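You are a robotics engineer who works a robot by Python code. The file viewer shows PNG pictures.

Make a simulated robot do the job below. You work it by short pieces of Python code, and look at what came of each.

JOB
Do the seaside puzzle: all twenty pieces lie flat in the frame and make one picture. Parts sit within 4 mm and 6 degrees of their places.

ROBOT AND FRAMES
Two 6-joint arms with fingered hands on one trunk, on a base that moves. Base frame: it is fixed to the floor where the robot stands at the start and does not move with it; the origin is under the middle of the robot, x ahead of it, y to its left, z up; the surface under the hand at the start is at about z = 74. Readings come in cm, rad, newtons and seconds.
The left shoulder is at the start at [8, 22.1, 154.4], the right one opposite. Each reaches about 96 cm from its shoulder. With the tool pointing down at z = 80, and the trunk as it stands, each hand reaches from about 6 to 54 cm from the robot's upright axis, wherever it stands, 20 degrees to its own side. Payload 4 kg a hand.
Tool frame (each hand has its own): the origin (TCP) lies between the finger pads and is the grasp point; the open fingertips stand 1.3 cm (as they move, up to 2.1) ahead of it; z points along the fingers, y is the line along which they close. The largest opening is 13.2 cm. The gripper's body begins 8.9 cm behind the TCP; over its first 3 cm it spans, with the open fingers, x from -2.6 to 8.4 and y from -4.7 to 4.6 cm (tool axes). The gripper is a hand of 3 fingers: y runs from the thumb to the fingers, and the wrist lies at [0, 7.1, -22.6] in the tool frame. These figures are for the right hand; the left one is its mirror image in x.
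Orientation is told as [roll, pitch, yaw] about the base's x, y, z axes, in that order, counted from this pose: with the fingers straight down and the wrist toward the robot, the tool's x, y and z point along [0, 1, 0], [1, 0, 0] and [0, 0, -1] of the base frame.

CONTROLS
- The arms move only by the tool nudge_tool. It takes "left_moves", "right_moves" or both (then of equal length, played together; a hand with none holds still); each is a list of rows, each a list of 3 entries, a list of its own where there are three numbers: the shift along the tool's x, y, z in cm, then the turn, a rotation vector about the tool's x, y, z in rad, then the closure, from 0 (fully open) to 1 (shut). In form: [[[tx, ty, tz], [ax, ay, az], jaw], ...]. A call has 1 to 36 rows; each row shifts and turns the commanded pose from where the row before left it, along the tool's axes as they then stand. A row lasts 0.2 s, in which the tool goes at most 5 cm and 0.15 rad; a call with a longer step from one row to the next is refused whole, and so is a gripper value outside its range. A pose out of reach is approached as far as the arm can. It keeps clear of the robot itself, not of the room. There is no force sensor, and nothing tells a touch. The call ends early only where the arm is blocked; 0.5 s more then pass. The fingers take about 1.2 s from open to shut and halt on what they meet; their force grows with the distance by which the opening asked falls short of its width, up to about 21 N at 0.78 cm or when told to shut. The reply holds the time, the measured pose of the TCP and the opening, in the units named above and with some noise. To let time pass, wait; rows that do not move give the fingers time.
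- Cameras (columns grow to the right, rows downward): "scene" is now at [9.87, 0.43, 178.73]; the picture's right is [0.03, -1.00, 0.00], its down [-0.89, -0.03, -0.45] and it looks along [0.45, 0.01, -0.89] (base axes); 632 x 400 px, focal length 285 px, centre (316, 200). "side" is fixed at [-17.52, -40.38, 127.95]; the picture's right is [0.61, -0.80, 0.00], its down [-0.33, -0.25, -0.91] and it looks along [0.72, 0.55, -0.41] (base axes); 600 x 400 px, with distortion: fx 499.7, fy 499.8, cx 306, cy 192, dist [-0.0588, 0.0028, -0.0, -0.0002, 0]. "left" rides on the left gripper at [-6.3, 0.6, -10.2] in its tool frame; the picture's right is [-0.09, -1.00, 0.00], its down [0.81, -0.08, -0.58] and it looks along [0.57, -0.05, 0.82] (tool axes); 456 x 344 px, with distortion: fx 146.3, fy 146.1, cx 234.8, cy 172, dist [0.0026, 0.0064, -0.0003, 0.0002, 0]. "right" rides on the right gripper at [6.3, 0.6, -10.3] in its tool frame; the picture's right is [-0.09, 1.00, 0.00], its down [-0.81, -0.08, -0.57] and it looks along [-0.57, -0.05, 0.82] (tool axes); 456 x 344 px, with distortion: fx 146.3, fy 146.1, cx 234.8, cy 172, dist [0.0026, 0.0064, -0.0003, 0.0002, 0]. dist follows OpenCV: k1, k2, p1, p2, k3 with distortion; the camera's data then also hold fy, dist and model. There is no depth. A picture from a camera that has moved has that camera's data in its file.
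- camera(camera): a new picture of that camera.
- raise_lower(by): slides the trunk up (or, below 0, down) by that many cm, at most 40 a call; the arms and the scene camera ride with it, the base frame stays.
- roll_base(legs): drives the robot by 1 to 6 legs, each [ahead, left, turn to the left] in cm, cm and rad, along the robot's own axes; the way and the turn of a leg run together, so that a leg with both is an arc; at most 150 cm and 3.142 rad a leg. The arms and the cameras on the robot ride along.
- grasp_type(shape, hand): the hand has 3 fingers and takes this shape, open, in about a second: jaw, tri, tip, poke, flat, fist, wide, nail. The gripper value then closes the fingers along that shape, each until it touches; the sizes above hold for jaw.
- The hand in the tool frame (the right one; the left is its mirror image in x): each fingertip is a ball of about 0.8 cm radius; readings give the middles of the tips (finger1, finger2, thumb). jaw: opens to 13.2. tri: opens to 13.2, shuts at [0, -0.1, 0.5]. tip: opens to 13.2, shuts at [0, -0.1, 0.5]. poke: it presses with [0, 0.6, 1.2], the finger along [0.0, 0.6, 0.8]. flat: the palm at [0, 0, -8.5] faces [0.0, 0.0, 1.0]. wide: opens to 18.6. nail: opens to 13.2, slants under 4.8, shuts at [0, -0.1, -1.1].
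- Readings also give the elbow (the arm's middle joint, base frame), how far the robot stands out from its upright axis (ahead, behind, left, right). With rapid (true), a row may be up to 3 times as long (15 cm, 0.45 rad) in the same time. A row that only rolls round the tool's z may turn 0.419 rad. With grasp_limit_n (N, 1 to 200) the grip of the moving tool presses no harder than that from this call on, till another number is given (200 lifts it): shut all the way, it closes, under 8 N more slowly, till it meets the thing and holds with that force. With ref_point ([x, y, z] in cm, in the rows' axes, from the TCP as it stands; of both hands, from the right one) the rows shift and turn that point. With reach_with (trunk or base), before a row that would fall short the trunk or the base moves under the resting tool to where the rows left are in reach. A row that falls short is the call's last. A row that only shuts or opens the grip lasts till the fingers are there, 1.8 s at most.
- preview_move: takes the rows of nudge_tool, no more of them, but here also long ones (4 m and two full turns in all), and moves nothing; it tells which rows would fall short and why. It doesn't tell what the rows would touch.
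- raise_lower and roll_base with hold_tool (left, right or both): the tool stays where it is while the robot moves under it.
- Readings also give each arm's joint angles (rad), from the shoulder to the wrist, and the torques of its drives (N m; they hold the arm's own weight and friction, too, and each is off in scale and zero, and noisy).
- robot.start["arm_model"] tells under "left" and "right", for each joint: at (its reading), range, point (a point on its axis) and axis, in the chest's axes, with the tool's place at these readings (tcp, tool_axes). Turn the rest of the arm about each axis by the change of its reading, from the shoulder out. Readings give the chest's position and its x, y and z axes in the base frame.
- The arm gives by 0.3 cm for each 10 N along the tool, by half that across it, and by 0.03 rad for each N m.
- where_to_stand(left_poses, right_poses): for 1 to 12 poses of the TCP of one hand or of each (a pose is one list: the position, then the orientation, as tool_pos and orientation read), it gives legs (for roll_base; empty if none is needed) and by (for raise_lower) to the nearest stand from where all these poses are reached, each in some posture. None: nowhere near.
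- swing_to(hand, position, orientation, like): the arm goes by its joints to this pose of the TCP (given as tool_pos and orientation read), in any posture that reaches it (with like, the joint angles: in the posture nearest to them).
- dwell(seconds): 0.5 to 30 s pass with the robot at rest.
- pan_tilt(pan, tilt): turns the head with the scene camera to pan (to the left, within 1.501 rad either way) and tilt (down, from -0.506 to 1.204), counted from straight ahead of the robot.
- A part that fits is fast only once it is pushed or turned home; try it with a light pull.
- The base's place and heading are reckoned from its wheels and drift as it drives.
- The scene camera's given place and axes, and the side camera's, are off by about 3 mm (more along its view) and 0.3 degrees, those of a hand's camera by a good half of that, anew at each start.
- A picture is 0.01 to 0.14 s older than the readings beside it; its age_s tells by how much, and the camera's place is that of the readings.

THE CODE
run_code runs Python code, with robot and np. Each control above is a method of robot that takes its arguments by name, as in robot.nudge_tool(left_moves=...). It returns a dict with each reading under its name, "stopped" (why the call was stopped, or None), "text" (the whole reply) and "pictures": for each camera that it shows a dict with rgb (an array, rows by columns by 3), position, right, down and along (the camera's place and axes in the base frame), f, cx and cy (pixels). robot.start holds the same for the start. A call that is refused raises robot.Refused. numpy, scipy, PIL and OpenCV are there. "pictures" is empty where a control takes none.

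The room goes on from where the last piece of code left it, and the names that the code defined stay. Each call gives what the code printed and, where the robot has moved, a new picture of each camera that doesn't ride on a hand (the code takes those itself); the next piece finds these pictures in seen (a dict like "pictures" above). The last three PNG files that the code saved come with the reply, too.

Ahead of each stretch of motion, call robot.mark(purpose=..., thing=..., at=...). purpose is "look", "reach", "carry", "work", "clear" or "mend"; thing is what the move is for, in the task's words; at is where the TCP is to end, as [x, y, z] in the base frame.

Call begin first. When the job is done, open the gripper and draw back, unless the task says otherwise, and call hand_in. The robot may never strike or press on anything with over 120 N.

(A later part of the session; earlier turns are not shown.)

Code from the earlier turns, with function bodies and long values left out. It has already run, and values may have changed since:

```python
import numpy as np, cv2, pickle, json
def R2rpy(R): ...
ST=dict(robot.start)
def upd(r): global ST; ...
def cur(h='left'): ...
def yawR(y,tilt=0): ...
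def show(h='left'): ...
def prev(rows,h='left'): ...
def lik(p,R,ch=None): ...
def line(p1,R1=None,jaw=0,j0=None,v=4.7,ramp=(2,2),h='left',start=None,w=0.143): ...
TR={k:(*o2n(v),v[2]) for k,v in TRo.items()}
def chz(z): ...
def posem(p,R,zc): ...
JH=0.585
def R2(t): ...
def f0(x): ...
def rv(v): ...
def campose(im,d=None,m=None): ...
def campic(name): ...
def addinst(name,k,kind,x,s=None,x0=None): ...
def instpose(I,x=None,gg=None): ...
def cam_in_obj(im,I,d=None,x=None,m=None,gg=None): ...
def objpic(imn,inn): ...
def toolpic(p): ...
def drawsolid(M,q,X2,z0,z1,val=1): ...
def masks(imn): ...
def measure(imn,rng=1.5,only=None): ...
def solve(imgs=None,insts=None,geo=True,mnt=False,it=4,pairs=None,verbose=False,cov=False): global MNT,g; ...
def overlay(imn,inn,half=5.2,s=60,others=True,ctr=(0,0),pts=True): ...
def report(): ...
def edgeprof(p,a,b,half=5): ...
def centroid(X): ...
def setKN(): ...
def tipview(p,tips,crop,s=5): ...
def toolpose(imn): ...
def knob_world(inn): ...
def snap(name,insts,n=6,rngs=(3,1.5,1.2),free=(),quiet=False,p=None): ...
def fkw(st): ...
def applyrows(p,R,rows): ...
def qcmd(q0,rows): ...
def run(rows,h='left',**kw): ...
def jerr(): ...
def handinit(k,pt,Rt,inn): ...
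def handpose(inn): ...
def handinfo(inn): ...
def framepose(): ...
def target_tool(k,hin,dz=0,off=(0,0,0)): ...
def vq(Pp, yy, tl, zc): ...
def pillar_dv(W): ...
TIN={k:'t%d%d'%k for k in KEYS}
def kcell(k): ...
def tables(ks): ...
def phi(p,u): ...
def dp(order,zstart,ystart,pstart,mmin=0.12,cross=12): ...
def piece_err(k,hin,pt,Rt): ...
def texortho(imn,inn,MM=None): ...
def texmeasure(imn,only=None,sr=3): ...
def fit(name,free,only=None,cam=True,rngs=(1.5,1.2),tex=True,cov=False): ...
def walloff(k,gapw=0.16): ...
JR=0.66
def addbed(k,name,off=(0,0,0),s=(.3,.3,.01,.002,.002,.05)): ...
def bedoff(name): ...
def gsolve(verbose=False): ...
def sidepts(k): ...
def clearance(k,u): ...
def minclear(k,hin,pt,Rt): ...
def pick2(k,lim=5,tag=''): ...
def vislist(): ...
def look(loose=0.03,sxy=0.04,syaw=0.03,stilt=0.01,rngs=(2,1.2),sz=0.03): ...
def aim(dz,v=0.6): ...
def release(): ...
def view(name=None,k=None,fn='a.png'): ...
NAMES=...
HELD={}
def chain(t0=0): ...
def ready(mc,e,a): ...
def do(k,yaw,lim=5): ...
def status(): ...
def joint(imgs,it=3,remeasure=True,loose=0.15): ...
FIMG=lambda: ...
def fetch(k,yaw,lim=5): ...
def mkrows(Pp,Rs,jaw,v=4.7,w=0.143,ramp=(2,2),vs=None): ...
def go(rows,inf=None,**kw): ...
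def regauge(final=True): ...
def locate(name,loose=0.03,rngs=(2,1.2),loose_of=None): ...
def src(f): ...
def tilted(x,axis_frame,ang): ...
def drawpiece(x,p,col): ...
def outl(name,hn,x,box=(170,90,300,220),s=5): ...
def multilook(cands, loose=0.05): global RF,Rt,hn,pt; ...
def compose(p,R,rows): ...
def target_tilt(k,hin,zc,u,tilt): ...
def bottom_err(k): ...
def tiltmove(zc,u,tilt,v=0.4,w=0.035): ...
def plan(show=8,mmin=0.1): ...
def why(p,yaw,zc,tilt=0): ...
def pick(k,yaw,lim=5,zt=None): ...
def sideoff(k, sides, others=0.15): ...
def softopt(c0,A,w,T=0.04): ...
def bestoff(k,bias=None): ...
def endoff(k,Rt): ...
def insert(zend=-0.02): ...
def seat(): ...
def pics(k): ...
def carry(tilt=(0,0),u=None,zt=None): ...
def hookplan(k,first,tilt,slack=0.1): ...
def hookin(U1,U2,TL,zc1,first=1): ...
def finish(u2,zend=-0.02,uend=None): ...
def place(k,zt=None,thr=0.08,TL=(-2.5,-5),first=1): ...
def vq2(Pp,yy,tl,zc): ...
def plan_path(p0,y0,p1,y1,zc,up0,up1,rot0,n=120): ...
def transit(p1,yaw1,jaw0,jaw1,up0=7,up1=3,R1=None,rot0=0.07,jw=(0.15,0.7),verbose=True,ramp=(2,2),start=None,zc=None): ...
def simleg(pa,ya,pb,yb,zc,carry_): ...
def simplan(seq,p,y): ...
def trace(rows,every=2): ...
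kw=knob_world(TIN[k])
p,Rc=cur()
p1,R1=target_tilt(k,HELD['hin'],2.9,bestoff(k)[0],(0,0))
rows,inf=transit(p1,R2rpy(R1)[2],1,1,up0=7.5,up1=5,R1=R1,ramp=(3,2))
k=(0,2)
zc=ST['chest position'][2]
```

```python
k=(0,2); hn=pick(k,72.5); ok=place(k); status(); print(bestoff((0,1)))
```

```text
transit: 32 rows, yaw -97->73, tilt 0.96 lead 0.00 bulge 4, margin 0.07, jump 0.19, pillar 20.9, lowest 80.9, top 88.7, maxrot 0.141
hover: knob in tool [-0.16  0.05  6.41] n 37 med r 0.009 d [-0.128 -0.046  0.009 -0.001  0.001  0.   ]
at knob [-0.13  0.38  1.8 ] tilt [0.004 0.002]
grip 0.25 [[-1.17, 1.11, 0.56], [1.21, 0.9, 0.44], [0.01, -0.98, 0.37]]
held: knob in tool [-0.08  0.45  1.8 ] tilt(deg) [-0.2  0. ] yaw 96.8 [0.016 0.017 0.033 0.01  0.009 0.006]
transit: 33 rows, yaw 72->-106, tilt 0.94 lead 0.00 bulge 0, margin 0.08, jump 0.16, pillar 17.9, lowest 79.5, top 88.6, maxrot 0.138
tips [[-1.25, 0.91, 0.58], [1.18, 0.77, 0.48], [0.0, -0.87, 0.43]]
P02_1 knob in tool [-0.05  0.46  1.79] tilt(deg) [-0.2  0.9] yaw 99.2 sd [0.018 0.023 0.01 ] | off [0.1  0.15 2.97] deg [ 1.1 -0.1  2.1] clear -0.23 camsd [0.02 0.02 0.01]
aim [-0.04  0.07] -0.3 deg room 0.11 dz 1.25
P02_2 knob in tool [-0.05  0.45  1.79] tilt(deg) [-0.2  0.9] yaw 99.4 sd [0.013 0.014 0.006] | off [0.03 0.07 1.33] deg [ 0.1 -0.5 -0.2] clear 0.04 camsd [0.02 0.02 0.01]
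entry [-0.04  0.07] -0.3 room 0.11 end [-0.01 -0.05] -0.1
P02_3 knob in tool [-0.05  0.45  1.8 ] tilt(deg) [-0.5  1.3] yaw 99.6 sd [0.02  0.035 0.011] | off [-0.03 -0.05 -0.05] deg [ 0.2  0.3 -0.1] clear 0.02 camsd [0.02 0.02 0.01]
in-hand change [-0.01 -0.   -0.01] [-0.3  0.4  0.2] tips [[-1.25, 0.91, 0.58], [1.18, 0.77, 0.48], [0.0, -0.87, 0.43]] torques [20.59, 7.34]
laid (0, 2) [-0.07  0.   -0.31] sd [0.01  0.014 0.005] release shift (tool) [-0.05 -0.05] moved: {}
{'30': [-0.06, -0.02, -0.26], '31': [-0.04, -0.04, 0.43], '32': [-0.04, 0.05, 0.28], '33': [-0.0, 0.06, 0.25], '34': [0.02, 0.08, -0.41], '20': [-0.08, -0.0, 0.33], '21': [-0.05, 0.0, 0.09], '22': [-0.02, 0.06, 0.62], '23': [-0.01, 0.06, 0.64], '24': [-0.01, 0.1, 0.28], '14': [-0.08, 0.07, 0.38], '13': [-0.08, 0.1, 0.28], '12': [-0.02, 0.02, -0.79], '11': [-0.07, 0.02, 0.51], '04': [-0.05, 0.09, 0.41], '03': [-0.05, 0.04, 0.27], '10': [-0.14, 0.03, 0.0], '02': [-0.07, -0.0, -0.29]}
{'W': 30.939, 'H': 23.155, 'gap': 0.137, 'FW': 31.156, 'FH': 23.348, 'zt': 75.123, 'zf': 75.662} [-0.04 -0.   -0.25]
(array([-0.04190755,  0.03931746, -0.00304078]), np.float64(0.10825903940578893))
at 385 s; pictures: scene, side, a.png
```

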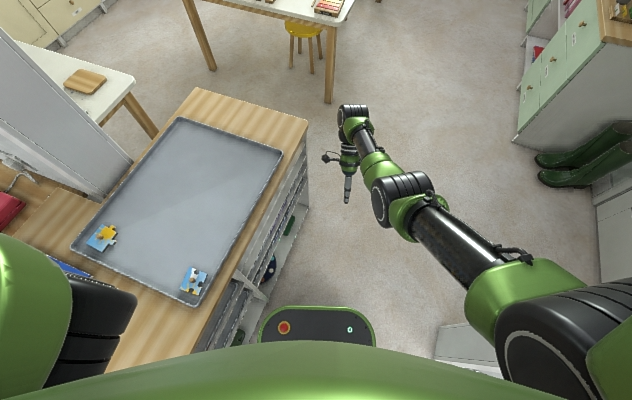

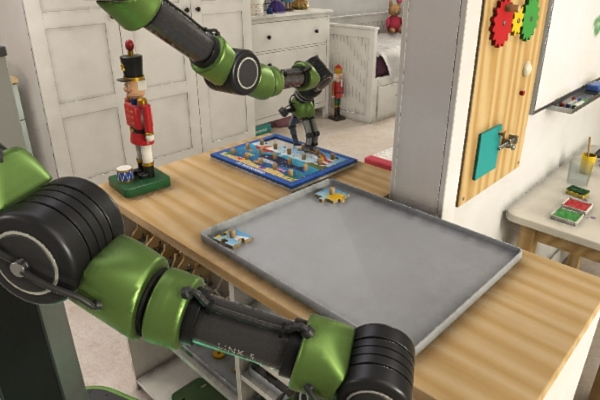

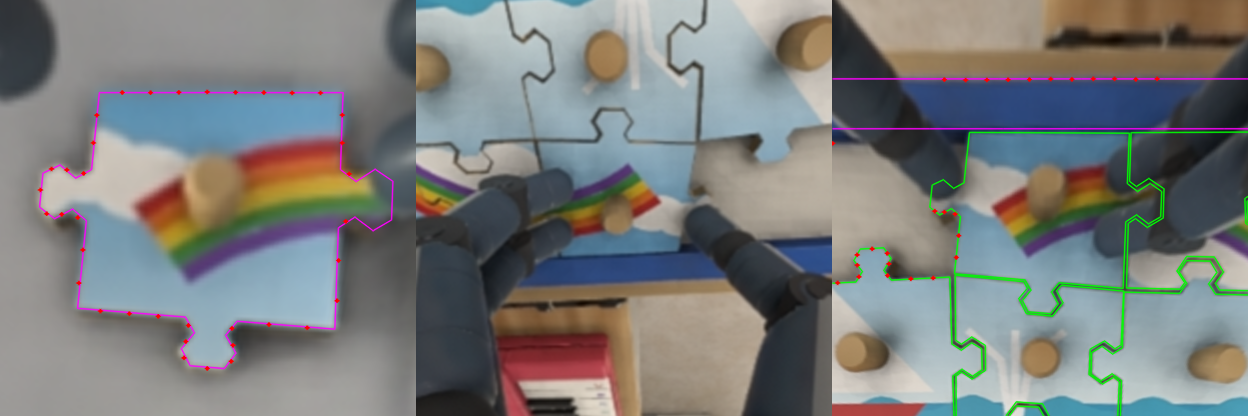

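```python
k=(0,1); kw=knob_world(TIN[k]); zc=ST['chest position'][2]
for yp in (-153,-155):
  for up1 in (4,2):
    rows,inf=transit([kw[0],kw[1],81.4],np.radians(yp),JR,JH,up0=7,up1=up1,jw=(0.3,0.8)); print(prev(rows)[:60])
    simleg([*kw[:2],77],yp,[*kcell(k),80.4],yp+TR[k][2],zc,True)
rows,inf=transit([kw[0],kw[1],81.4],np.radians(-154),JR,JH,up0=7,up1=3,jw=(0.3,0.8)); trace(rows,2)
```

```text
transit: 16 rows, yaw -109->-153, tilt 0.00 lead 0.00 bulge 12, margin 0.06, jump 0.09, pillar 12.1, lowest 81.3, top 84.7, maxrot 0.131
left hand would fall short: row 14, 15, 16 (row 14: the arm 
transit: 16 rows, yaw -153->-158, tilt 0.00 lead 0.00 bulge 0, margin 0.08, jump 0.08, pillar 23.8, lowest 78.7, top 84.7, maxrot 0.010
transit: 15 rows, yaw -109->-153, tilt 0.00 lead 0.00 bulge 0, margin 0.08, jump 0.09, pillar 16.9, lowest 80.2, top 83.6, maxrot 0.089
left hand would fall short: row 13, 14, 15 (row 13: the arm 
transit: 16 rows, yaw -153->-158, tilt 0.00 lead 0.00 bulge 0, margin 0.08, jump 0.08, pillar 23.8, lowest 78.7, top 84.7, maxrot 0.010
transit: 16 rows, yaw -109->-155, tilt 0.00 lead 0.00 bulge 12, margin 0.06, jump 0.09, pillar 12.2, lowest 81.3, top 84.7, maxrot 0.134
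left hand would fall short: row 14, 15, 16 (row 14: the arm 
transit: 16 rows, yaw -155->-160, tilt 0.00 lead 0.00 bulge 0, margin 0.08, jump 0.08, pillar 24.1, lowest 78.7, top 84.7, maxrot 0.010
transit: 15 rows, yaw -109->-155, tilt 0.00 lead 0.00 bulge 0, margin 0.07, jump 0.09, pillar 17.0, lowest 80.2, top 83.6, maxrot 0.093
left hand would fall short: row 13, 14, 15 (row 13: the arm 
transit: 16 rows, yaw -155->-160, tilt 0.00 lead 0.00 bulge 0, margin 0.08, jump 0.08, pillar 24.1, lowest 78.7, top 84.7, maxrot 0.010
transit: 15 rows, yaw -109->-154, tilt 0.00 lead 0.00 bulge 4, margin 0.07, jump 0.08, pillar 15.4, lowest 80.7, top 84.1, maxrot 0.108
1 [96.8 45.  81.6] tilt 0.02 low 78.7 m 0.40 [ 1.36  0.76  0.93 -0.63 -1.45 -1.9 ] E [ 60.  40. 104.] dq 0.22 pil 34
3 [88.7 41.  83.6] tilt 0.02 low 80.7 m 0.41 [ 1.29  0.48  1.46 -0.6  -1.6  -2.14] E [52. 38. 97.] dq 0.22 pil 29
5 [80.2 37.5 84. ] tilt 0.01 low 81.2 m 0.32 [ 1.2   0.26  1.81 -0.6  -1.69 -2.23] E [45. 38. 94.] dq 0.16 pil 26
7 [71.4 34.4 84.1] tilt 0.01 low 81.3 m 0.25 [ 1.08  0.06  2.08 -0.62 -1.76 -2.25] E [37. 39. 92.] dq 0.13 pil 26
9 [62.6 31.5 84.1] tilt 0.01 low 81.2 m 0.20 [ 0.9  -0.14  2.29 -0.66 -1.81 -2.2 ] E [30. 41. 91.] dq 0.10 pil 30
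11 [53.7 29.  83.8] tilt 0.01 low 80.9 m 0.13 [ 0.63 -0.33  2.44 -0.72 -1.86 -2.06] E [25. 46. 92.] dq 0.15 pil 35
13 [46.3 27.  82.7] tilt 0.00 low 79.9 m 0.07 [ 0.29 -0.48  2.5  -0.75 -1.91 -1.87] E [25. 53. 94.] dq 0.15 pil 41
at 385 s; pictures: scene, side
```

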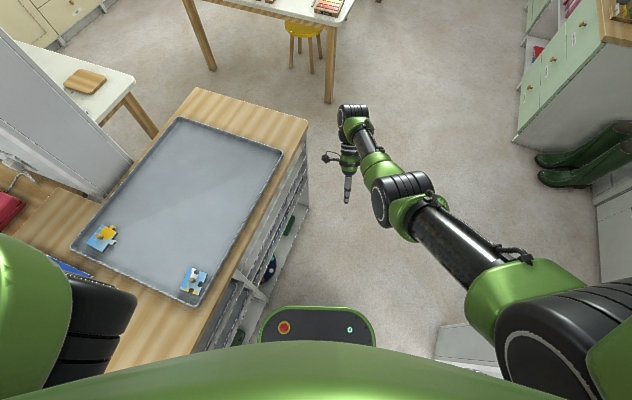

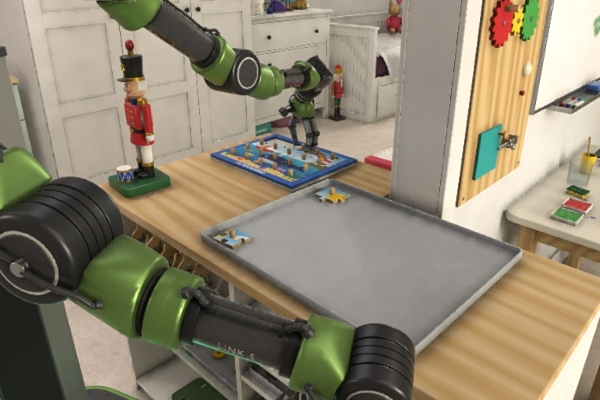

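```python
print(prev(rows))
for z in (129,132,134,136,138,140):
    print(z,why([*kw[:2],81.4],-153,z),why([*kw[:2],77],-153,z)['m'],why([*kcell(k),77.35],-158,z) and why([*kcell(k),77.35],-158,z)['m'])
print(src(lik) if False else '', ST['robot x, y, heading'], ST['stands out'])
```

```text
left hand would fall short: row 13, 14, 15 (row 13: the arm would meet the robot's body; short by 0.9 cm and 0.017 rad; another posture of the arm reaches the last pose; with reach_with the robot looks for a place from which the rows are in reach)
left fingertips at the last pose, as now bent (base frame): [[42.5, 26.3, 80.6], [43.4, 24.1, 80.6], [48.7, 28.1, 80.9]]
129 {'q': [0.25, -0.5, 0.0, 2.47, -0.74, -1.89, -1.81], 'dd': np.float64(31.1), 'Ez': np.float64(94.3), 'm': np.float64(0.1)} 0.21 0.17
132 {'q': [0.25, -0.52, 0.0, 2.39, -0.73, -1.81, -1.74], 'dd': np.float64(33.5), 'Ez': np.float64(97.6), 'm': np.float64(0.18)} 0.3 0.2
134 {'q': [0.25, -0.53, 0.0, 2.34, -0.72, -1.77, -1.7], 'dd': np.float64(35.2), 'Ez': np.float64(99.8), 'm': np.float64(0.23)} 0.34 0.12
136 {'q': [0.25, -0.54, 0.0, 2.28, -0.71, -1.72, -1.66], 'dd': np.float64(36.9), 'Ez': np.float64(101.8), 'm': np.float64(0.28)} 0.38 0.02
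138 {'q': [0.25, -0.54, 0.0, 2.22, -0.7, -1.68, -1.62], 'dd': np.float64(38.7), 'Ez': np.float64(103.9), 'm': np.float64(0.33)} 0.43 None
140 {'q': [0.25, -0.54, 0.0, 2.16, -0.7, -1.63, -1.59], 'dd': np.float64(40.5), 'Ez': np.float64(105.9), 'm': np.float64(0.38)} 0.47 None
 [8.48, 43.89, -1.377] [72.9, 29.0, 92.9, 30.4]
at 385 s; pictures: scene, side
```

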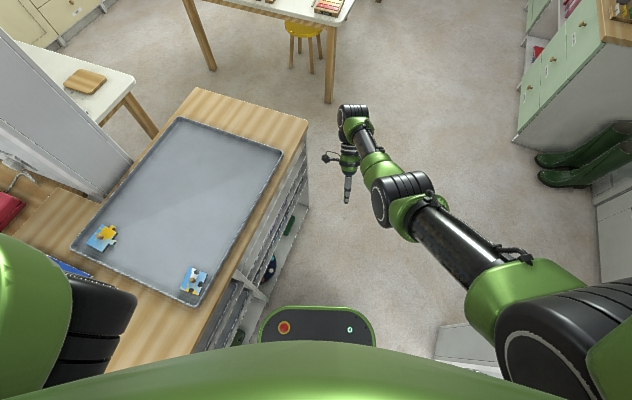

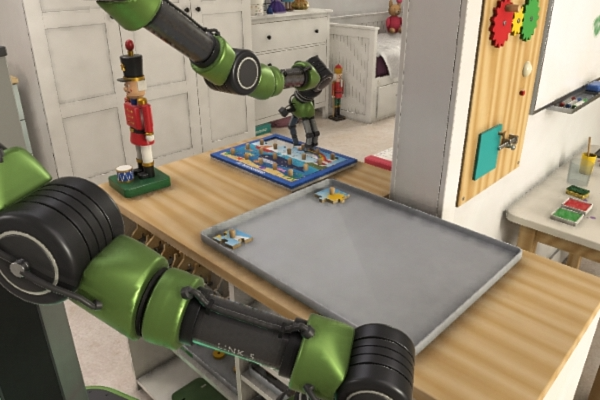

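```python
p0,Rc=cur()
def testpose(p,yaw):
    rows=line(np.array([p[0]+12,p[1]+3,p[2]]),yawR(np.radians(yaw)),0.6,v=15,w=0.14,ramp=(0,0)); pa,Ra=compose(p0,Rc,rows)
    rows+=line(np.array(p),yawR(np.radians(yaw)),0.6,v=1.5,ramp=(0,0),start=(pa,Ra)); t=prev(rows)
    return 'ok' if t.startswith('every') else t[27:t.find('; another') if '; another' in t else 160].replace('the arm would meet ','')+' /%d'%len(rows)
for dz in (0,3,5,8,12):
    for yp in (-145,-153):
        print(dz,yp,'hover',testpose([kw[0],kw[1],81.4-dz],yp),'| grip',testpose([kw[0],kw[1],77-dz],yp))
```

```text
0 -145 hover  row 11, 12, 13, 14 (row 11: the robot's body; short by 1.3 cm and 0.0 rad /14 | grip  row 9, 10, 11, 12, 13, 14 (row 9: the robot's body; short by 0.9 cm and 0.0 rad; the last pose is in reach with t /14
0 -153 hover  row 10, 11, 12, 13, 14, 15 (row 10: the robot's body; short by 0.4 cm and 0.0 rad /15 | grip  row 9, 10, 11, 12, 13, 14, 15 (row 9: the robot's body; short by 1.4 cm and 0.0 rad; the last pose is in reach wi /15
3 -145 hover  row 10, 11, 12, 13, 14 (row 10: the robot's body; short by 1.6 cm and 0.0 rad /14 | grip  row 8, 9, 10, 11, 12, 13, 14 (row 8: the robot's body; short by 0.3 cm and 0.0 rad; the last pose is in reach wit /14
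3 -153 hover  row 9, 10, 11, 12, 13, 14, 15 (row 9: the robot's body; short by 0.8 cm and 0.0 rad; the last pose is in reach wi /15 | grip  row 8, 9, 10, 11, 12, 13, 14, 15 (row 8: the robot's body; short by 0.8 cm and 0.0 rad; the last pose is in reach /15
5 -145 hover  row 9, 10, 11, 12, 13, 14 (row 9: the robot's body; short by 1.1 cm and 0.0 rad; the last pose is in reach with t /14 | grip  row 8, 9, 10, 11, 12, 13, 14 (row 8: the robot's body; short by 0.6 cm and 0.0 rad; the last pose is in reach wit /14
5 -153 hover  row 9, 10, 11, 12, 13, 14, 15 (row 9: the robot's body; short by 1.5 cm and 0.0 rad; the last pose is in reach wi /15 | grip  row 8, 9, 10, 11, 12, 13, 14, 15 (row 8: the robot's body; short by 1.1 cm and 0.0 rad; the last pose is in reach /15
8 -145 hover  row 8, 9, 10, 11, 12, 13, 14 (row 8: the robot's body; short by 0.4 cm and 0.0 rad; the last pose is in reach wit /14 | grip  row 8, 9, 10, 11, 12, 13, 14 (row 8: the robot's body; short by 0.5 cm and 0.0 rad; the last pose is in reach wit /14
8 -153 hover  row 8, 9, 10, 11, 12, 13, 14, 15 (row 8: the robot's body; short by 0.9 cm and 0.0 rad; the last pose is in reach /15 | grip  row 8, 9, 10, 11, 12, 13, 14, 15 (row 8: the robot's body; short by 1.1 cm and 0.0 rad; the last pose is in reach /15
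12 -145 hover  row 8, 9, 10, 11, 12, 13, 14 (row 8: the robot's body; short by 0.6 cm and 0.0 rad; the last pose is in reach wit /14 | grip  row 9, 10, 11, 12, 13, 14 (row 9: the robot's body; short by 1.1 cm and 0.0 rad /14
12 -153 hover  row 8, 9, 10, 11, 12, 13, 14, 15 (row 8: the robot's body; short by 1.1 cm and 0.0 rad; the last pose is in reach /15 | grip  row 9, 10, 11, 12, 13, 14, 15 (row 9: the robot's body; short by 1.5 cm and 0.0 rad; the last pose is in reach wi /15
at 385 s; pictures: scene, side
```

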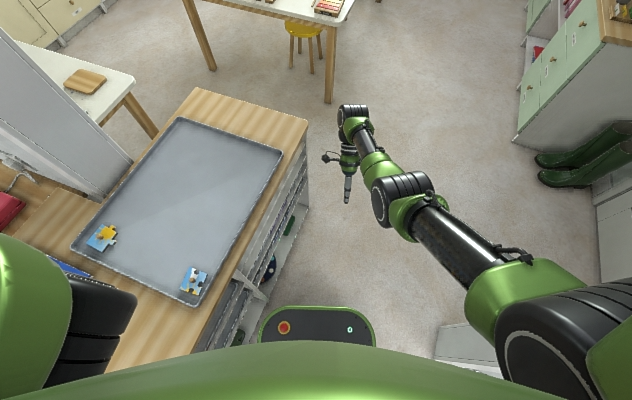

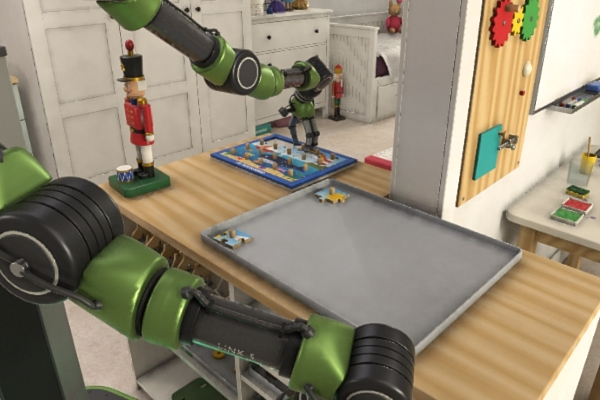

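```python
for yp in (-110,-120,-130,-140,-150,-160):
    y=np.radians(yp); poses=[[kw[0],kw[1],z,0,0,y] for z in (77.0,81.4,84)]
    r=robot.where_to_stand(left_poses=[[float(v) for v in p_] for p_ in poses]); print(yp,r['text'][:200])
rows=line(np.array([kw[0]+12,kw[1]+3,81.4]),yawR(np.radians(-135)),0.6,v=15,w=0.14,ramp=(0,0)); pa,Ra=compose(p0,Rc,rows)
print(prev(rows+line(np.array([*kw[:2],77]),yawR(np.radians(-135)),0.6,v=1.5,ramp=(0,0),start=(pa,Ra))))
for z in (129,140,145,150,155,158):
    for yp in (-110,-125,-140):
        s_=lik([*kw[:2],81.4],yawR(np.radians(yp)),chz(z)); s2=lik([*kw[:2],77],yawR(np.radians(yp)),chz(z)); print(z,yp,s_[0].round(2)[[0,1,3,5]],s_[1].round(1),s2[1].round(1),'m %.2f'%posem([*kw[:2],81.4],yawR(np.radians(yp)),z)[0])
for x in (58,55,52,50,48):
    p_=[x,kw[1]+(x-kw[0])/4,81.4]; print(x,lik(p_,yawR(np.radians(-153)))[1].round(1),testpose(p_,-153)[:30])
```

```text
-110 legs: []
by: 20.0
-120 legs: [[0.0, -7.5, 0.0]]
by: 10.0
-130 legs: [[0.0, -7.5, 0.0]]
by: 10.0
-140 legs: [[0.0, -7.5, 0.0]]
by: 0.0
-150 legs: [[-7.5, -7.5, 0.0]]
by: 0.0
-160 legs: [[-7.5, 0.0, 0.0]]
by: 0.0
left hand would fall short: row 10, 11, 12, 13 (row 10: the arm would meet the robot's body; short by 0.5 cm and 0.0 rad; another posture of the arm reaches the last pose; with reach_with the robot looks for a place from which the rows are in reach)
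left fingertips at the last pose, as now bent (base frame): [[42.7, 25.3, 76.3], [44.3, 23.5, 76.2], [48.1, 29.0, 76.5]]
129 -110 [ 0.34 -0.35  2.37 -2.35] [26.9 48.2 92.4] [26.2 49.4 92.8] m -0.34
129 -125 [ 0.29 -0.39  2.4  -2.2 ] [26.4 49.9 92.9] [25.9 51.  93.3] m -0.20
129 -140 [ 0.26 -0.45  2.44 -2.04] [25.9 51.8 93.6] [25.4 52.9 94. ] m -0.03
140 -110 [ 0.34 -0.4   2.08 -2.08] [ 25.9  49.9 104. ] [ 26.   49.7 103.9] m -0.08
140 -125 [ 0.29 -0.44  2.11 -1.94] [ 25.6  51.5 104.5] [ 25.7  51.2 104.4] m 0.06
140 -140 [ 0.26 -0.49  2.14 -1.78] [ 25.2  53.3 105.2] [ 25.4  52.9 105. ] m 0.22
145 -110 [ 0.34 -0.39  1.93 -1.97] [ 26.   49.6 108.9] [ 26.5  48.9 108.6] m 0.04
145 -125 [ 0.3  -0.43  1.96 -1.83] [ 25.8  51.2 109.4] [ 26.2  50.4 109.1] m 0.18
145 -140 [ 0.26 -0.48  1.98 -1.68] [ 25.4  52.8 110. ] [ 25.8  51.9 109.6] m 0.33
150 -110 [ 0.34 -0.36  1.76 -1.85] [ 26.6  48.7 113.6] [ 27.3  47.5 113.2] m 0.16
150 -125 [ 0.3  -0.4   1.79 -1.72] [ 26.3  50.2 114. ] [ 27.   48.9 113.6] m 0.29
150 -140 [ 0.26 -0.45  1.82 -1.57] [ 25.9  51.8 114.5] [ 26.6  50.4 114. ] m 0.44
155 -110 [ 0.34 -0.32  1.57 -1.72] [ 27.4  47.3 118.2] [ 28.5  45.4 117.8] m 0.28
155 -125 [ 0.3  -0.36  1.6  -1.6 ] [ 27.1  48.7 118.5] [ 28.1  46.8 118. ] m 0.40
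155 -140 [ 0.26 -0.4   1.63 -1.46] [ 26.7  50.2 118.9] [ 27.6  48.2 118.4] m 0.55
158 -110 [ 0.34 -0.28  1.45 -1.65] [ 28.1  46.1 120.9] [ 29.5  43.8 120.5] m 0.36
158 -125 [ 0.3  -0.32  1.47 -1.53] [ 27.7  47.4 121.2] [ 29.   45.1 120.7] m 0.48
158 -140 [ 0.27 -0.36  1.5  -1.39] [ 27.3  48.9 121.5] [ 28.4  46.6 121. ] m 0.61
58 [24.9 44.8 92.1] ok
55 [23.8 46.8 92.6] ok
52 [23.3 49.  93.2]  row 15 (row 15: the robot's b
50 [23.5 50.6 93.5]  row 14, 15 (row 14: the robot
48 [24.1 52.  93.9]  row 12, 13, 14, 15 (row 12: t
at 385 s; pictures: scene, side
```

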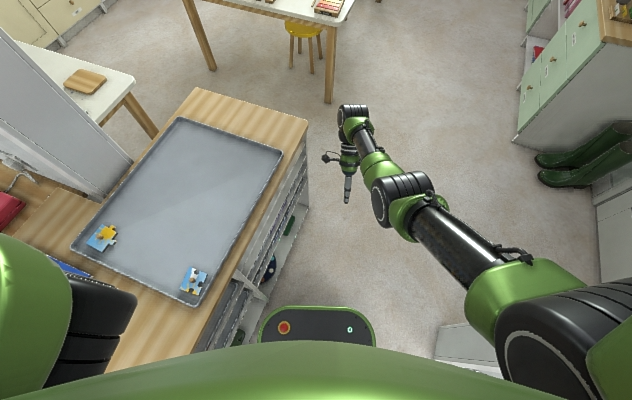

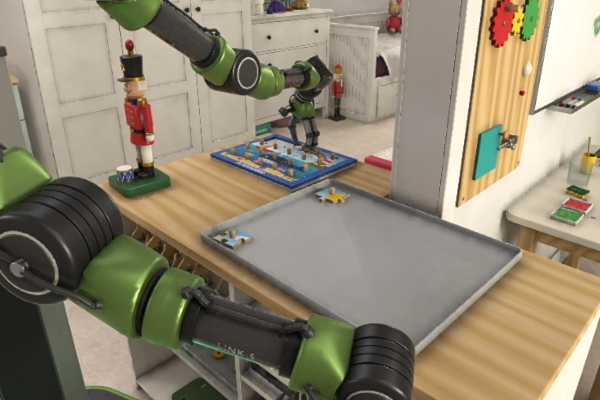

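```python
def testpath(dz,yp):
    R=yawR(np.radians(yp)); rows=line(np.array([70,34,85-dz]),R,0.6,v=15,w=0.14,ramp=(0,0)); pa,Ra=compose(p0,Rc,rows)
    for pb,v in (([kw[0]+3,kw[1]+1,84.5-dz],4),([kw[0],kw[1],83-dz],2),([kw[0],kw[1],76.7-dz],2),([kw[0]-0.5,kw[1]+0.5,76.7-dz],2)):
        r_=line(np.array(pb),R,0.6,v=v,ramp=(0,0),start=(pa,Ra)); rows+=r_; pa,Ra=compose(pa,Ra,r_)
    t=prev(rows); return ('ok' if t.startswith('every') else t[27:110])+' /%d'%len(rows)
for dz in (18,21,24):
    for yp in (-105,-110,-115,-120):
        z=129+dz; print(z,yp,testpath(dz,yp),'m hover %.2f'%posem([*kw[:2],81.4],yawR(np.radians(yp)),z)[0],'84: %.2f'%posem([*kw[:2],84],yawR(np.radians(yp)),z)[0])
for z in (126,127,128,129): print(z,[(yp,round(posem([*kcell(k),77.35],yawR(np.radians(yp+TR[k][2])),z)[0],2)) for yp in (-105,-110,-115,-120)])
```

```text
147 -105 ok /16 m hover 0.05 84: -0.01
147 -110 ok /16 m hover 0.09 84: 0.03
147 -115  row 11 (row 11: the arm would meet the robot's body; short by 0.7 cm and 0.0 rad;  /16 m hover 0.13 84: 0.07
147 -120  row 10, 11, 12, 13, 14, 15, 16 (row 10: the arm would meet the robot's body; short /16 m hover 0.17 84: 0.12
150 -105 ok /16 m hover 0.12 84: 0.06
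150 -110 ok /16 m hover 0.16 84: 0.10
150 -115 ok /16 m hover 0.20 84: 0.14
150 -120 ok /16 m hover 0.24 84: 0.18
153 -105 ok /16 m hover 0.20 84: 0.13
153 -110 ok /16 m hover 0.23 84: 0.17
153 -115 ok /16 m hover 0.27 84: 0.21
153 -120 ok /16 m hover 0.31 84: 0.25
126 [(-105, np.float64(0.13)), (-110, np.float64(0.18)), (-115, np.float64(0.23)), (-120, np.float64(0.27))]
127 [(-105, np.float64(0.09)), (-110, np.float64(0.14)), (-115, np.float64(0.19)), (-120, np.float64(0.24))]
128 [(-105, np.float64(0.05)), (-110, np.float64(0.1)), (-115, np.float64(0.15)), (-120, np.float64(0.2))]
129 [(-105, np.float64(0.01)), (-110, np.float64(0.06)), (-115, np.float64(0.11)), (-120, np.float64(0.15))]
at 385 s; pictures: scene, side
```

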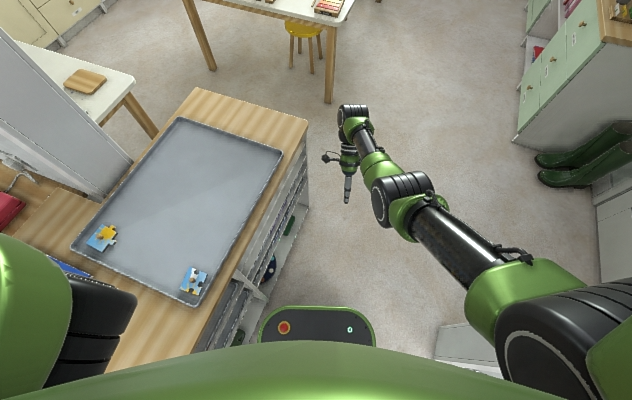

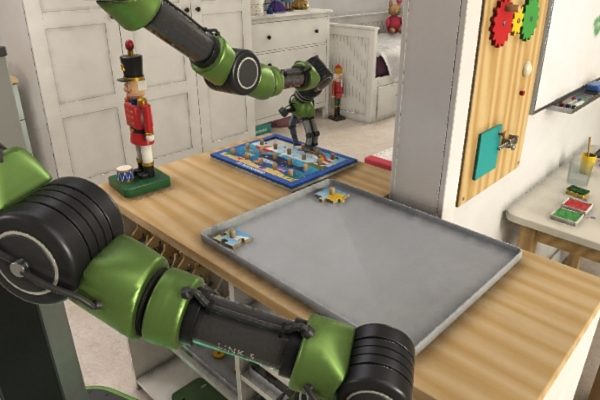

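```python
p,Rc=cur(); zc=ST['chest position'][2]; dz=150.2-zc
rows,inf=transit([kw[0],kw[1],81.4],np.radians(-115),JR,JH,up0=0,up1=2.5,jw=(0.3,0.8),start=(p+[0,0,dz],Rc),zc=150.2); print(inf); assert inf['ok']
upd(robot.raise_lower(by=round(dz,1))); show()
robot.mark(purpose='reach',thing=NAMES[k]+' piece in the tray',at=[round(float(kw[0]),1),round(float(kw[1]),1),77.0])
rows,inf=transit([kw[0],kw[1],81.4],np.radians(-115),JR,JH,up0=0,up1=2.5,jw=(0.3,0.8)); go(rows,inf); show()
hn=pick2(k)
p1,R1=target_tilt(k,HELD['hin'],2.9,bestoff(k)[0],(0,0)); dz=ST['chest position'][2]-128; rows,inf=transit(p1+[0,0,dz],R2rpy(R1)[2],1,1,up0=7.5,up1=0,R1=R1,ramp=(3,2)); print(inf,prev(rows)); trace(rows,2)
```

```text
transit: 15 rows, yaw -109->-115, tilt 0.00 lead 0.00 bulge 0, margin 0.10, jump 0.08, pillar 15.7, lowest 82.1, top 98.7, maxrot 0.012
{'m': np.float64(0.09706508695731345), 'jump': np.float64(0.07590965942529238), 'pil': np.float64(15.745492745437168), 'zmin': np.float64(82.1315525738219), 'ok': np.True_}
t 387.8 left [98.14, 45.5, 98.62] [0.003, -0.021, -1.897] open 4.44 q [1.372, 0.833, 0.0, 0.661, -0.66, -1.311, -1.77] chest [8.71, 43.57, 150.41]
transit: 15 rows, yaw -109->-115, tilt 0.00 lead 0.00 bulge 0, margin 0.09, jump 0.08, pillar 15.6, lowest 82.1, top 98.6, maxrot 0.012
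t 391.2 left [45.53, 26.77, 81.57] [0.002, 0.007, -1.997] open 5.41 q [0.312, -0.38, 0.0, 1.768, -0.565, -1.812, -0.946] chest [8.55, 43.45, 150.34]
hover: knob in tool [-0.07 -0.04  6.48] n 41 med r 0.013 d [ 0.01   0.115  0.039  0.001 -0.001  0.002]
at knob [-0.07  0.21  1.82] tilt [-0.001 -0.006]
grip 0.28 [[-1.19, 0.88, 0.46], [1.21, 0.99, 0.49], [0.02, -1.01, 0.4]]
held: knob in tool [0.03 0.39 1.83] tilt(deg) [0.  0.4] yaw 111.8 [0.023 0.02  0.038 0.01  0.01  0.009]
transit: 17 rows, yaw -115->-121, tilt 0.00 lead 0.00 bulge 0, margin 0.24, jump 0.08, pillar 19.6, lowest 79.3, top 102.8, maxrot 0.010
{'m': np.float64(0.2435771269914227), 'jump': np.float64(0.07642363765788263), 'pil': np.float64(19.632813479195203), 'zmin': np.float64(79.25923393524437), 'ok': np.True_} every row is in reach
left fingertips at the last pose, as now bent (base frame): [[97.7, 51.9, 102.1], [99.7, 50.6, 102.0], [99.7, 52.9, 102.1]]
1 [46.3 27.3 80.3] tilt 0.01 low 77.4 m 0.26 [ 0.37 -0.37  1.72 -0.57 -1.74 -0.98] E [ 26.  49. 114.] dq 0.08 pil 41
3 [52.1 30.  84.9] tilt 0.01 low 82.1 m 0.31 [ 0.63 -0.36  1.86 -0.66 -1.7  -1.29] E [ 24.  47. 114.] dq 0.18 pil 37
5 [59.7 33.5 88.5] tilt 0.01 low 85.6 m 0.39 [ 0.91 -0.26  1.88 -0.69 -1.61 -1.6 ] E [ 26.  43. 113.] dq 0.14 pil 33
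7 [67.5 37.1 91.5] tilt 0.01 low 88.7 m 0.45 [ 1.11 -0.11  1.83 -0.67 -1.56 -1.83] E [ 31.  40. 113.] dq 0.10 pil 31
9 [75.4 40.8 94.5] tilt 0.01 low 91.6 m 0.48 [ 1.25  0.08  1.71 -0.64 -1.52 -1.98] E [ 38.  39. 113.] dq 0.10 pil 31
11 [83.3 44.5 97.3] tilt 0.01 low 94.5 m 0.52 [ 1.34  0.29  1.51 -0.61 -1.48 -2.08] E [ 46.  40. 116.] dq 0.11 pil 33
13 [ 91.2  48.1 100.1] tilt 0.01 low 97.3 m 0.45 [ 1.41  0.52  1.24 -0.58 -1.39 -2.12] E [ 54.  41. 120.] dq 0.15 pil 36
15 [ 97.8  51.2 102.4] tilt 0.01 low 99.6 m 0.35 [ 1.46  0.76  0.89 -0.58 -1.26 -2.12] E [ 60.  43. 126.] dq 0.16 pil 40
at 395 s; pictures: scene, side
```

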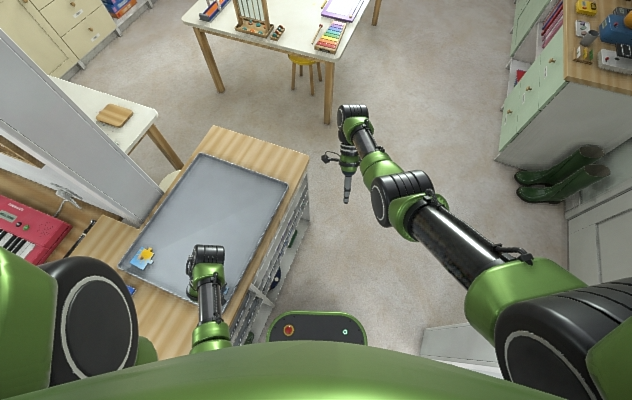

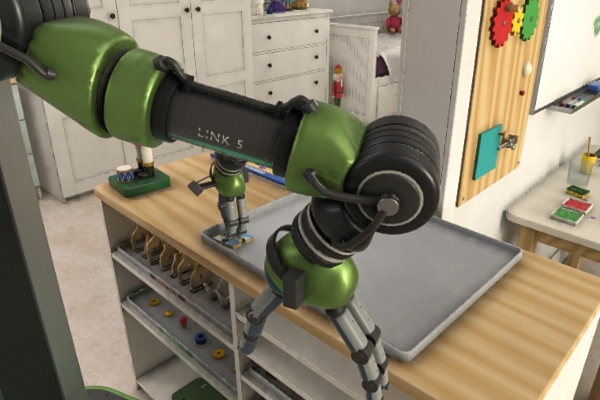

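```python
ok=place(k,zt=128); status(); print(bestoff((0,0)))
```

```text
transit: 17 rows, yaw -115->-121, tilt 0.00 lead 0.00 bulge 0, margin 0.24, jump 0.08, pillar 19.6, lowest 79.3, top 102.8, maxrot 0.010
tips [[-1.19, 0.88, 0.46], [1.21, 0.99, 0.49], [-0.02, -0.99, 0.27]]
t 402.5 left [99.3, 52.19, 80.24] [-0.005, -0.007, -2.105] open 0.5 q [1.477, 0.817, 0.0, 0.803, -0.581, -1.229, -2.112] chest [8.73, 43.72, 128.1]
P01_1 knob in tool [0.08 0.41 1.83] tilt(deg) [-0.3  0.6] yaw 112.6 sd [0.035 0.026 0.014] | off [0.08 0.36 2.77] deg [0.6 0.4 0.9] clear -0.19 camsd [0.03 0.02 0.01]
aim [-0.04  0.05] 0.0 deg room 0.10 dz 1.25
P01_2 knob in tool [0.08 0.41 1.83] tilt(deg) [-0.3  0.6] yaw 112.6 sd [0.017 0.014 0.008] | off [-0.07  0.05  1.28] deg [-0.2  0.2 -0. ] clear 0.07 camsd [0.02 0.01 0.01]
entry [-0.04  0.05] -0.0 room 0.10 end [-0.05 -0.07] 0.6
P01_3 knob in tool [0.08 0.4  1.81] tilt(deg) [-0.1  1. ] yaw 112.3 sd [0.035 0.042 0.016] | off [-0.02 -0.11 -0.03] deg [ 0.3 -0.4  0. ] clear 0.02 camsd [0.02 0.01 0.01]
in-hand change [-0.01 -0.    0.01] [ 0.2  0.4 -0.4] tips [[-1.19, 0.88, 0.46], [1.21, 0.99, 0.49], [-0.02, -0.99, 0.27]] torques [21.18, 7.12]
laid (0, 1) [-0.09 -0.08 -1.32] sd [0.012 0.017 0.005] release shift (tool) [-0.07 -0.01] moved: {}
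{'30': [-0.06, -0.02, -0.27], '31': [-0.03, -0.04, 0.42], '32': [-0.04, 0.05, 0.28], '33': [0.0, 0.05, 0.26], '34': [0.02, 0.08, -0.39], '20': [-0.07, -0.01, 0.26], '21': [-0.04, 0.0, 0.17], '22': [-0.01, 0.06, 0.6], '23': [-0.01, 0.07, 0.42], '24': [-0.02, 0.08, 0.09], '14': [-0.08, 0.08, 0.08], '13': [-0.07, 0.09, 0.08], '12': [-0.03, 0.01, -0.67], '11': [-0.09, -0.04, -0.05], '04': [-0.05, 0.08, 0.05], '03': [-0.05, 0.03, 0.22], '10': [-0.13, 0.02, 0.29], '02': [-0.07, -0.01, -0.23], '01': [-0.09, -0.07, -1.31]}
{'W': 30.939, 'H': 23.155, 'gap': 0.137, 'FW': 31.152, 'FH': 23.345, 'zt': 75.121, 'zf': 75.663} [-0.04 -0.   -0.24]
(array([-0.05615145, -0.00202886, -0.00157429]), np.float64(0.0746853741451988))
at 407 s; pictures: scene, side, a.png
```

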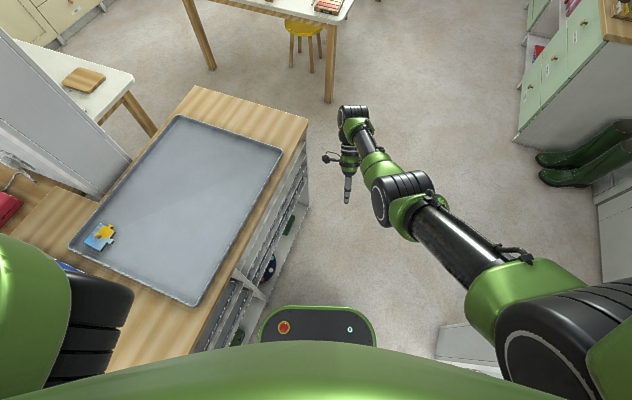

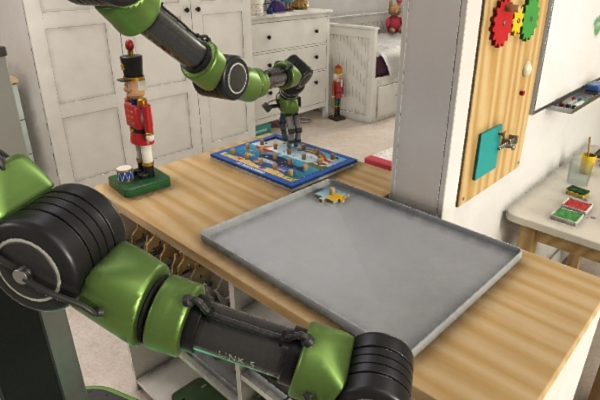

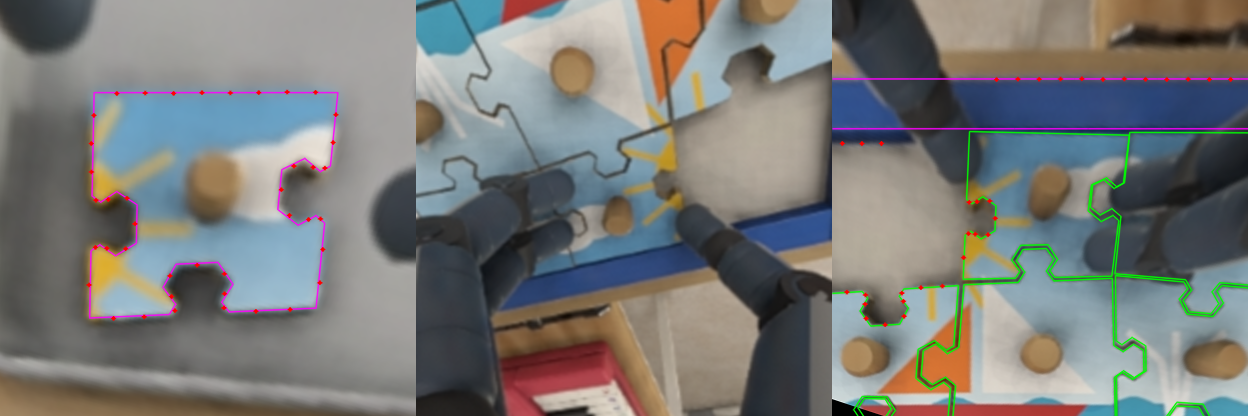

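```python
k=(0,0); U1,U2,zc0,zc1=hookplan(k,1,(-2.5,-5))
for u in (bestoff(k)[0],U1,U2):
    c,real,A,S=clearance(k,u); print(u[:2].round(2),np.degrees(u[2]).round(1),{int(s_):round(float(c[S==s_].min()),2) for s_ in range(4)})
tables([k]); zc=ST['chest position'][2]
for yp in (-155,-150,-145,-140): print(yp,why([*TR[k][:2],81.4],yp,zc)['m'],why([*kcell(k),77.35],yp+TR[k][2],zc)['m'])
hn=pick(k,-148)
```

```text
hook: u1 [-0.09 -0.01] -0.4 c first 0.10 sec 0.04 | u2 [-0.04 -0.03] -0.1 c first 0.05 sec 0.10 | zc0 1.45 zc1 0.90 first side z 0.48..0.79 crit [[-0.8, -3.4]]
[-0.06 -0.  ] -0.1 {0: 0.17, 1: 0.07, 2: 0.08, 3: 0.21}
[-0.09 -0.01] -0.4 {0: 0.17, 1: 0.1, 2: 0.04, 3: 0.23}
[-0.04 -0.03] -0.1 {0: 0.2, 1: 0.05, 2: 0.1, 3: 0.2}
-155 0.39 0.2
-150 0.39 0.19
-145 0.34 0.16
-140 0.3 0.14
transit: 12 rows, yaw -121->-148, tilt 0.00 lead 0.00 bulge 0, margin 0.16, jump 0.05, pillar 6.8, lowest 80.8, top 84.7, maxrot 0.068
hover: knob in tool [0.18 0.09 6.21] n 36 med r 0.011 d [ 0.002  0.043  0.006  0.001 -0.     0.   ]
at knob [-0.09  0.35  1.83] tilt [ 0.001 -0.001]
grip 0.32 [[-1.15, 1.09, 0.53], [1.18, 0.98, 0.55], [-0.09, -0.88, 0.42]]
held: knob in tool [0.   0.5  1.85] tilt(deg) [-0.1  0. ] yaw 136.4 [0.017 0.018 0.036 0.01  0.01  0.007]
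at 413 s; pictures: scene, side
```

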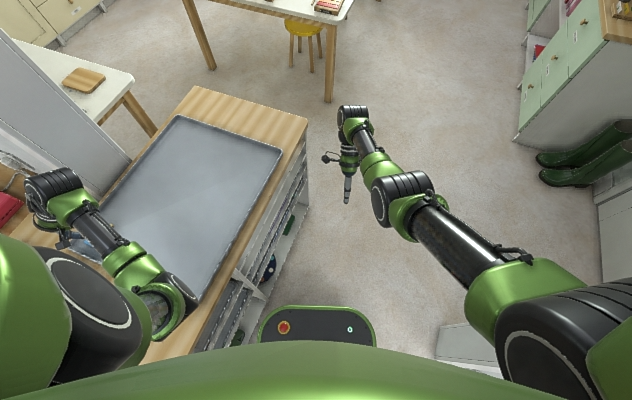

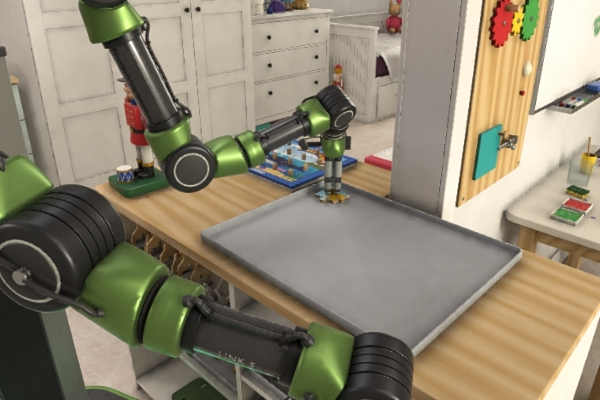

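```python
ok=place(k,thr=0.085); print(ok); status()
```

```text
hook: u1 [-0.09 -0.01] -0.4 c first 0.10 sec 0.04 | u2 [-0.04 -0.03] -0.0 c first 0.04 sec 0.11 | zc0 1.45 zc1 0.90 first side z 0.48..0.79 crit [[-0.8, -3.4]]
transit: 14 rows, yaw -148->-146, tilt 0.00 lead 0.00 bulge 0, margin 0.24, jump 0.05, pillar 6.8, lowest 79.1, top 84.9, maxrot 0.014
tips [[-1.15, 1.09, 0.53], [1.18, 0.98, 0.55], [-0.09, -0.88, 0.42]]
P00_1 knob in tool [-0.    0.47  1.85] tilt(deg) [-0.2  0.1] yaw 136.0 sd [0.032 0.031 0.014] | off [-0.16 -0.03  3.28] deg [-1.9 -4.8 -0.9] clear -0.00 camsd [0.03 0.02 0.02]
hook: u1 [-0.06 -0.  ] -0.4 c first 0.10 sec 0.06 | u2 [-0.04 -0.03] -0.1 c first 0.05 sec 0.11 | zc0 1.45 zc1 0.90 first side z 0.48..0.79 crit [[-0.8, -3.4]]
P00_2 knob in tool [-0.    0.47  1.85] tilt(deg) [-0.2  0.2] yaw 136.0 sd [0.016 0.017 0.007] | off [-0.09  0.01  1.36] deg [-2.6 -5.1 -0.3] clear 0.06 camsd [0.03 0.02 0.02]
  bottom off [-0.03 -0.02] -0.3 deg z 1.36 {0: ('c 0.17', 'z 0.93..1.48'), 1: ('c 0.07', 'z 0.93..1.25'), 2: ('c 0.09', 'z 1.25..1.77'), 3: ('c 0.18', 'z 1.48..1.77')}
hook: u1 [-0.06 -0.  ] -0.4 c first 0.10 sec 0.06 | u2 [-0.04 -0.03] -0.1 c first 0.05 sec 0.11 | zc0 1.45 zc1 0.90 first side z 0.48..0.79 crit [[-0.8, -3.4]]
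P00_3 knob in tool [-0.    0.48  1.84] tilt(deg) [-0.7  0.7] yaw 136.0 sd [0.024 0.029 0.011] | off [-0.11  0.04  0.99] deg [-1.9 -5.2 -0.3] clear 0.03 camsd [0.03 0.01 0.02]
  bottom off [-0.05  0.01] -0.3 deg z 0.99 {0: ('c 0.15', 'z 0.60..1.15'), 1: ('c 0.11', 'z 0.59..0.84'), 2: ('c 0.06', 'z 0.84..1.36'), 3: ('c 0.20', 'z 1.15..1.36')}
hook: u1 [-0.06 -0.01] -0.3 c first 0.10 sec 0.07 | u2 [-0.04 -0.03] -0.1 c first 0.06 sec 0.11 | zc0 1.45 zc1 0.90 first side z 0.48..0.79 crit [[-0.8, -3.4]]
end [-0.05 -0.02] -0.2
P00_4 knob in tool [-0.02  0.49  1.83] tilt(deg) [-1.8  0.6] yaw 136.2 sd [0.033 0.05  0.015] | off [-0.1  -0.07 -0.1 ] deg [ 0.9  1.  -0.1] clear 0.06 camsd [0.03 0.01 0.01]
in-hand change [ 0.01 -0.01  0.02] [-1.1 -0.1  0.2] tips [[-1.15, 1.09, 0.53], [1.18, 0.98, 0.55], [-0.09, -0.88, 0.42]] torques [21.52, 7.47]
laid (0, 0) [-0.12 -0.03 -0.23] sd [0.017 0.017 0.005] release shift (tool) [-0.04 -0.01] moved: {}
True
{'30': [-0.06, -0.02, -0.26], '31': [-0.04, -0.04, 0.41], '32': [-0.04, 0.06, 0.28], '33': [-0.0, 0.06, 0.26], '34': [0.02, 0.09, -0.39], '20': [-0.1, 0.01, 0.2], '21': [-0.04, 0.02, 0.11], '22': [-0.01, 0.06, 0.64], '23': [-0.02, 0.08, 0.56], '24': [-0.02, 0.08, 0.03], '14': [-0.09, 0.09, 0.2], '13': [-0.07, 0.1, 0.07], '12': [-0.04, 0.03, -0.52], '11': [-0.09, -0.04, -0.13], '04': [-0.05, 0.1, 0.36], '03': [-0.05, 0.05, 0.16], '10': [-0.08, -0.01, 0.35], '02': [-0.08, -0.01, -0.26], '01': [-0.11, -0.05, -1.0], '00': [-0.12, -0.03, -0.24]}
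{'W': 30.941, 'H': 23.154, 'gap': 0.137, 'FW': 31.148, 'FH': 23.341, 'zt': 75.118, 'zf': 75.661} [-0.04 -0.01 -0.24]
at 422 s; pictures: scene, side, a.png
```

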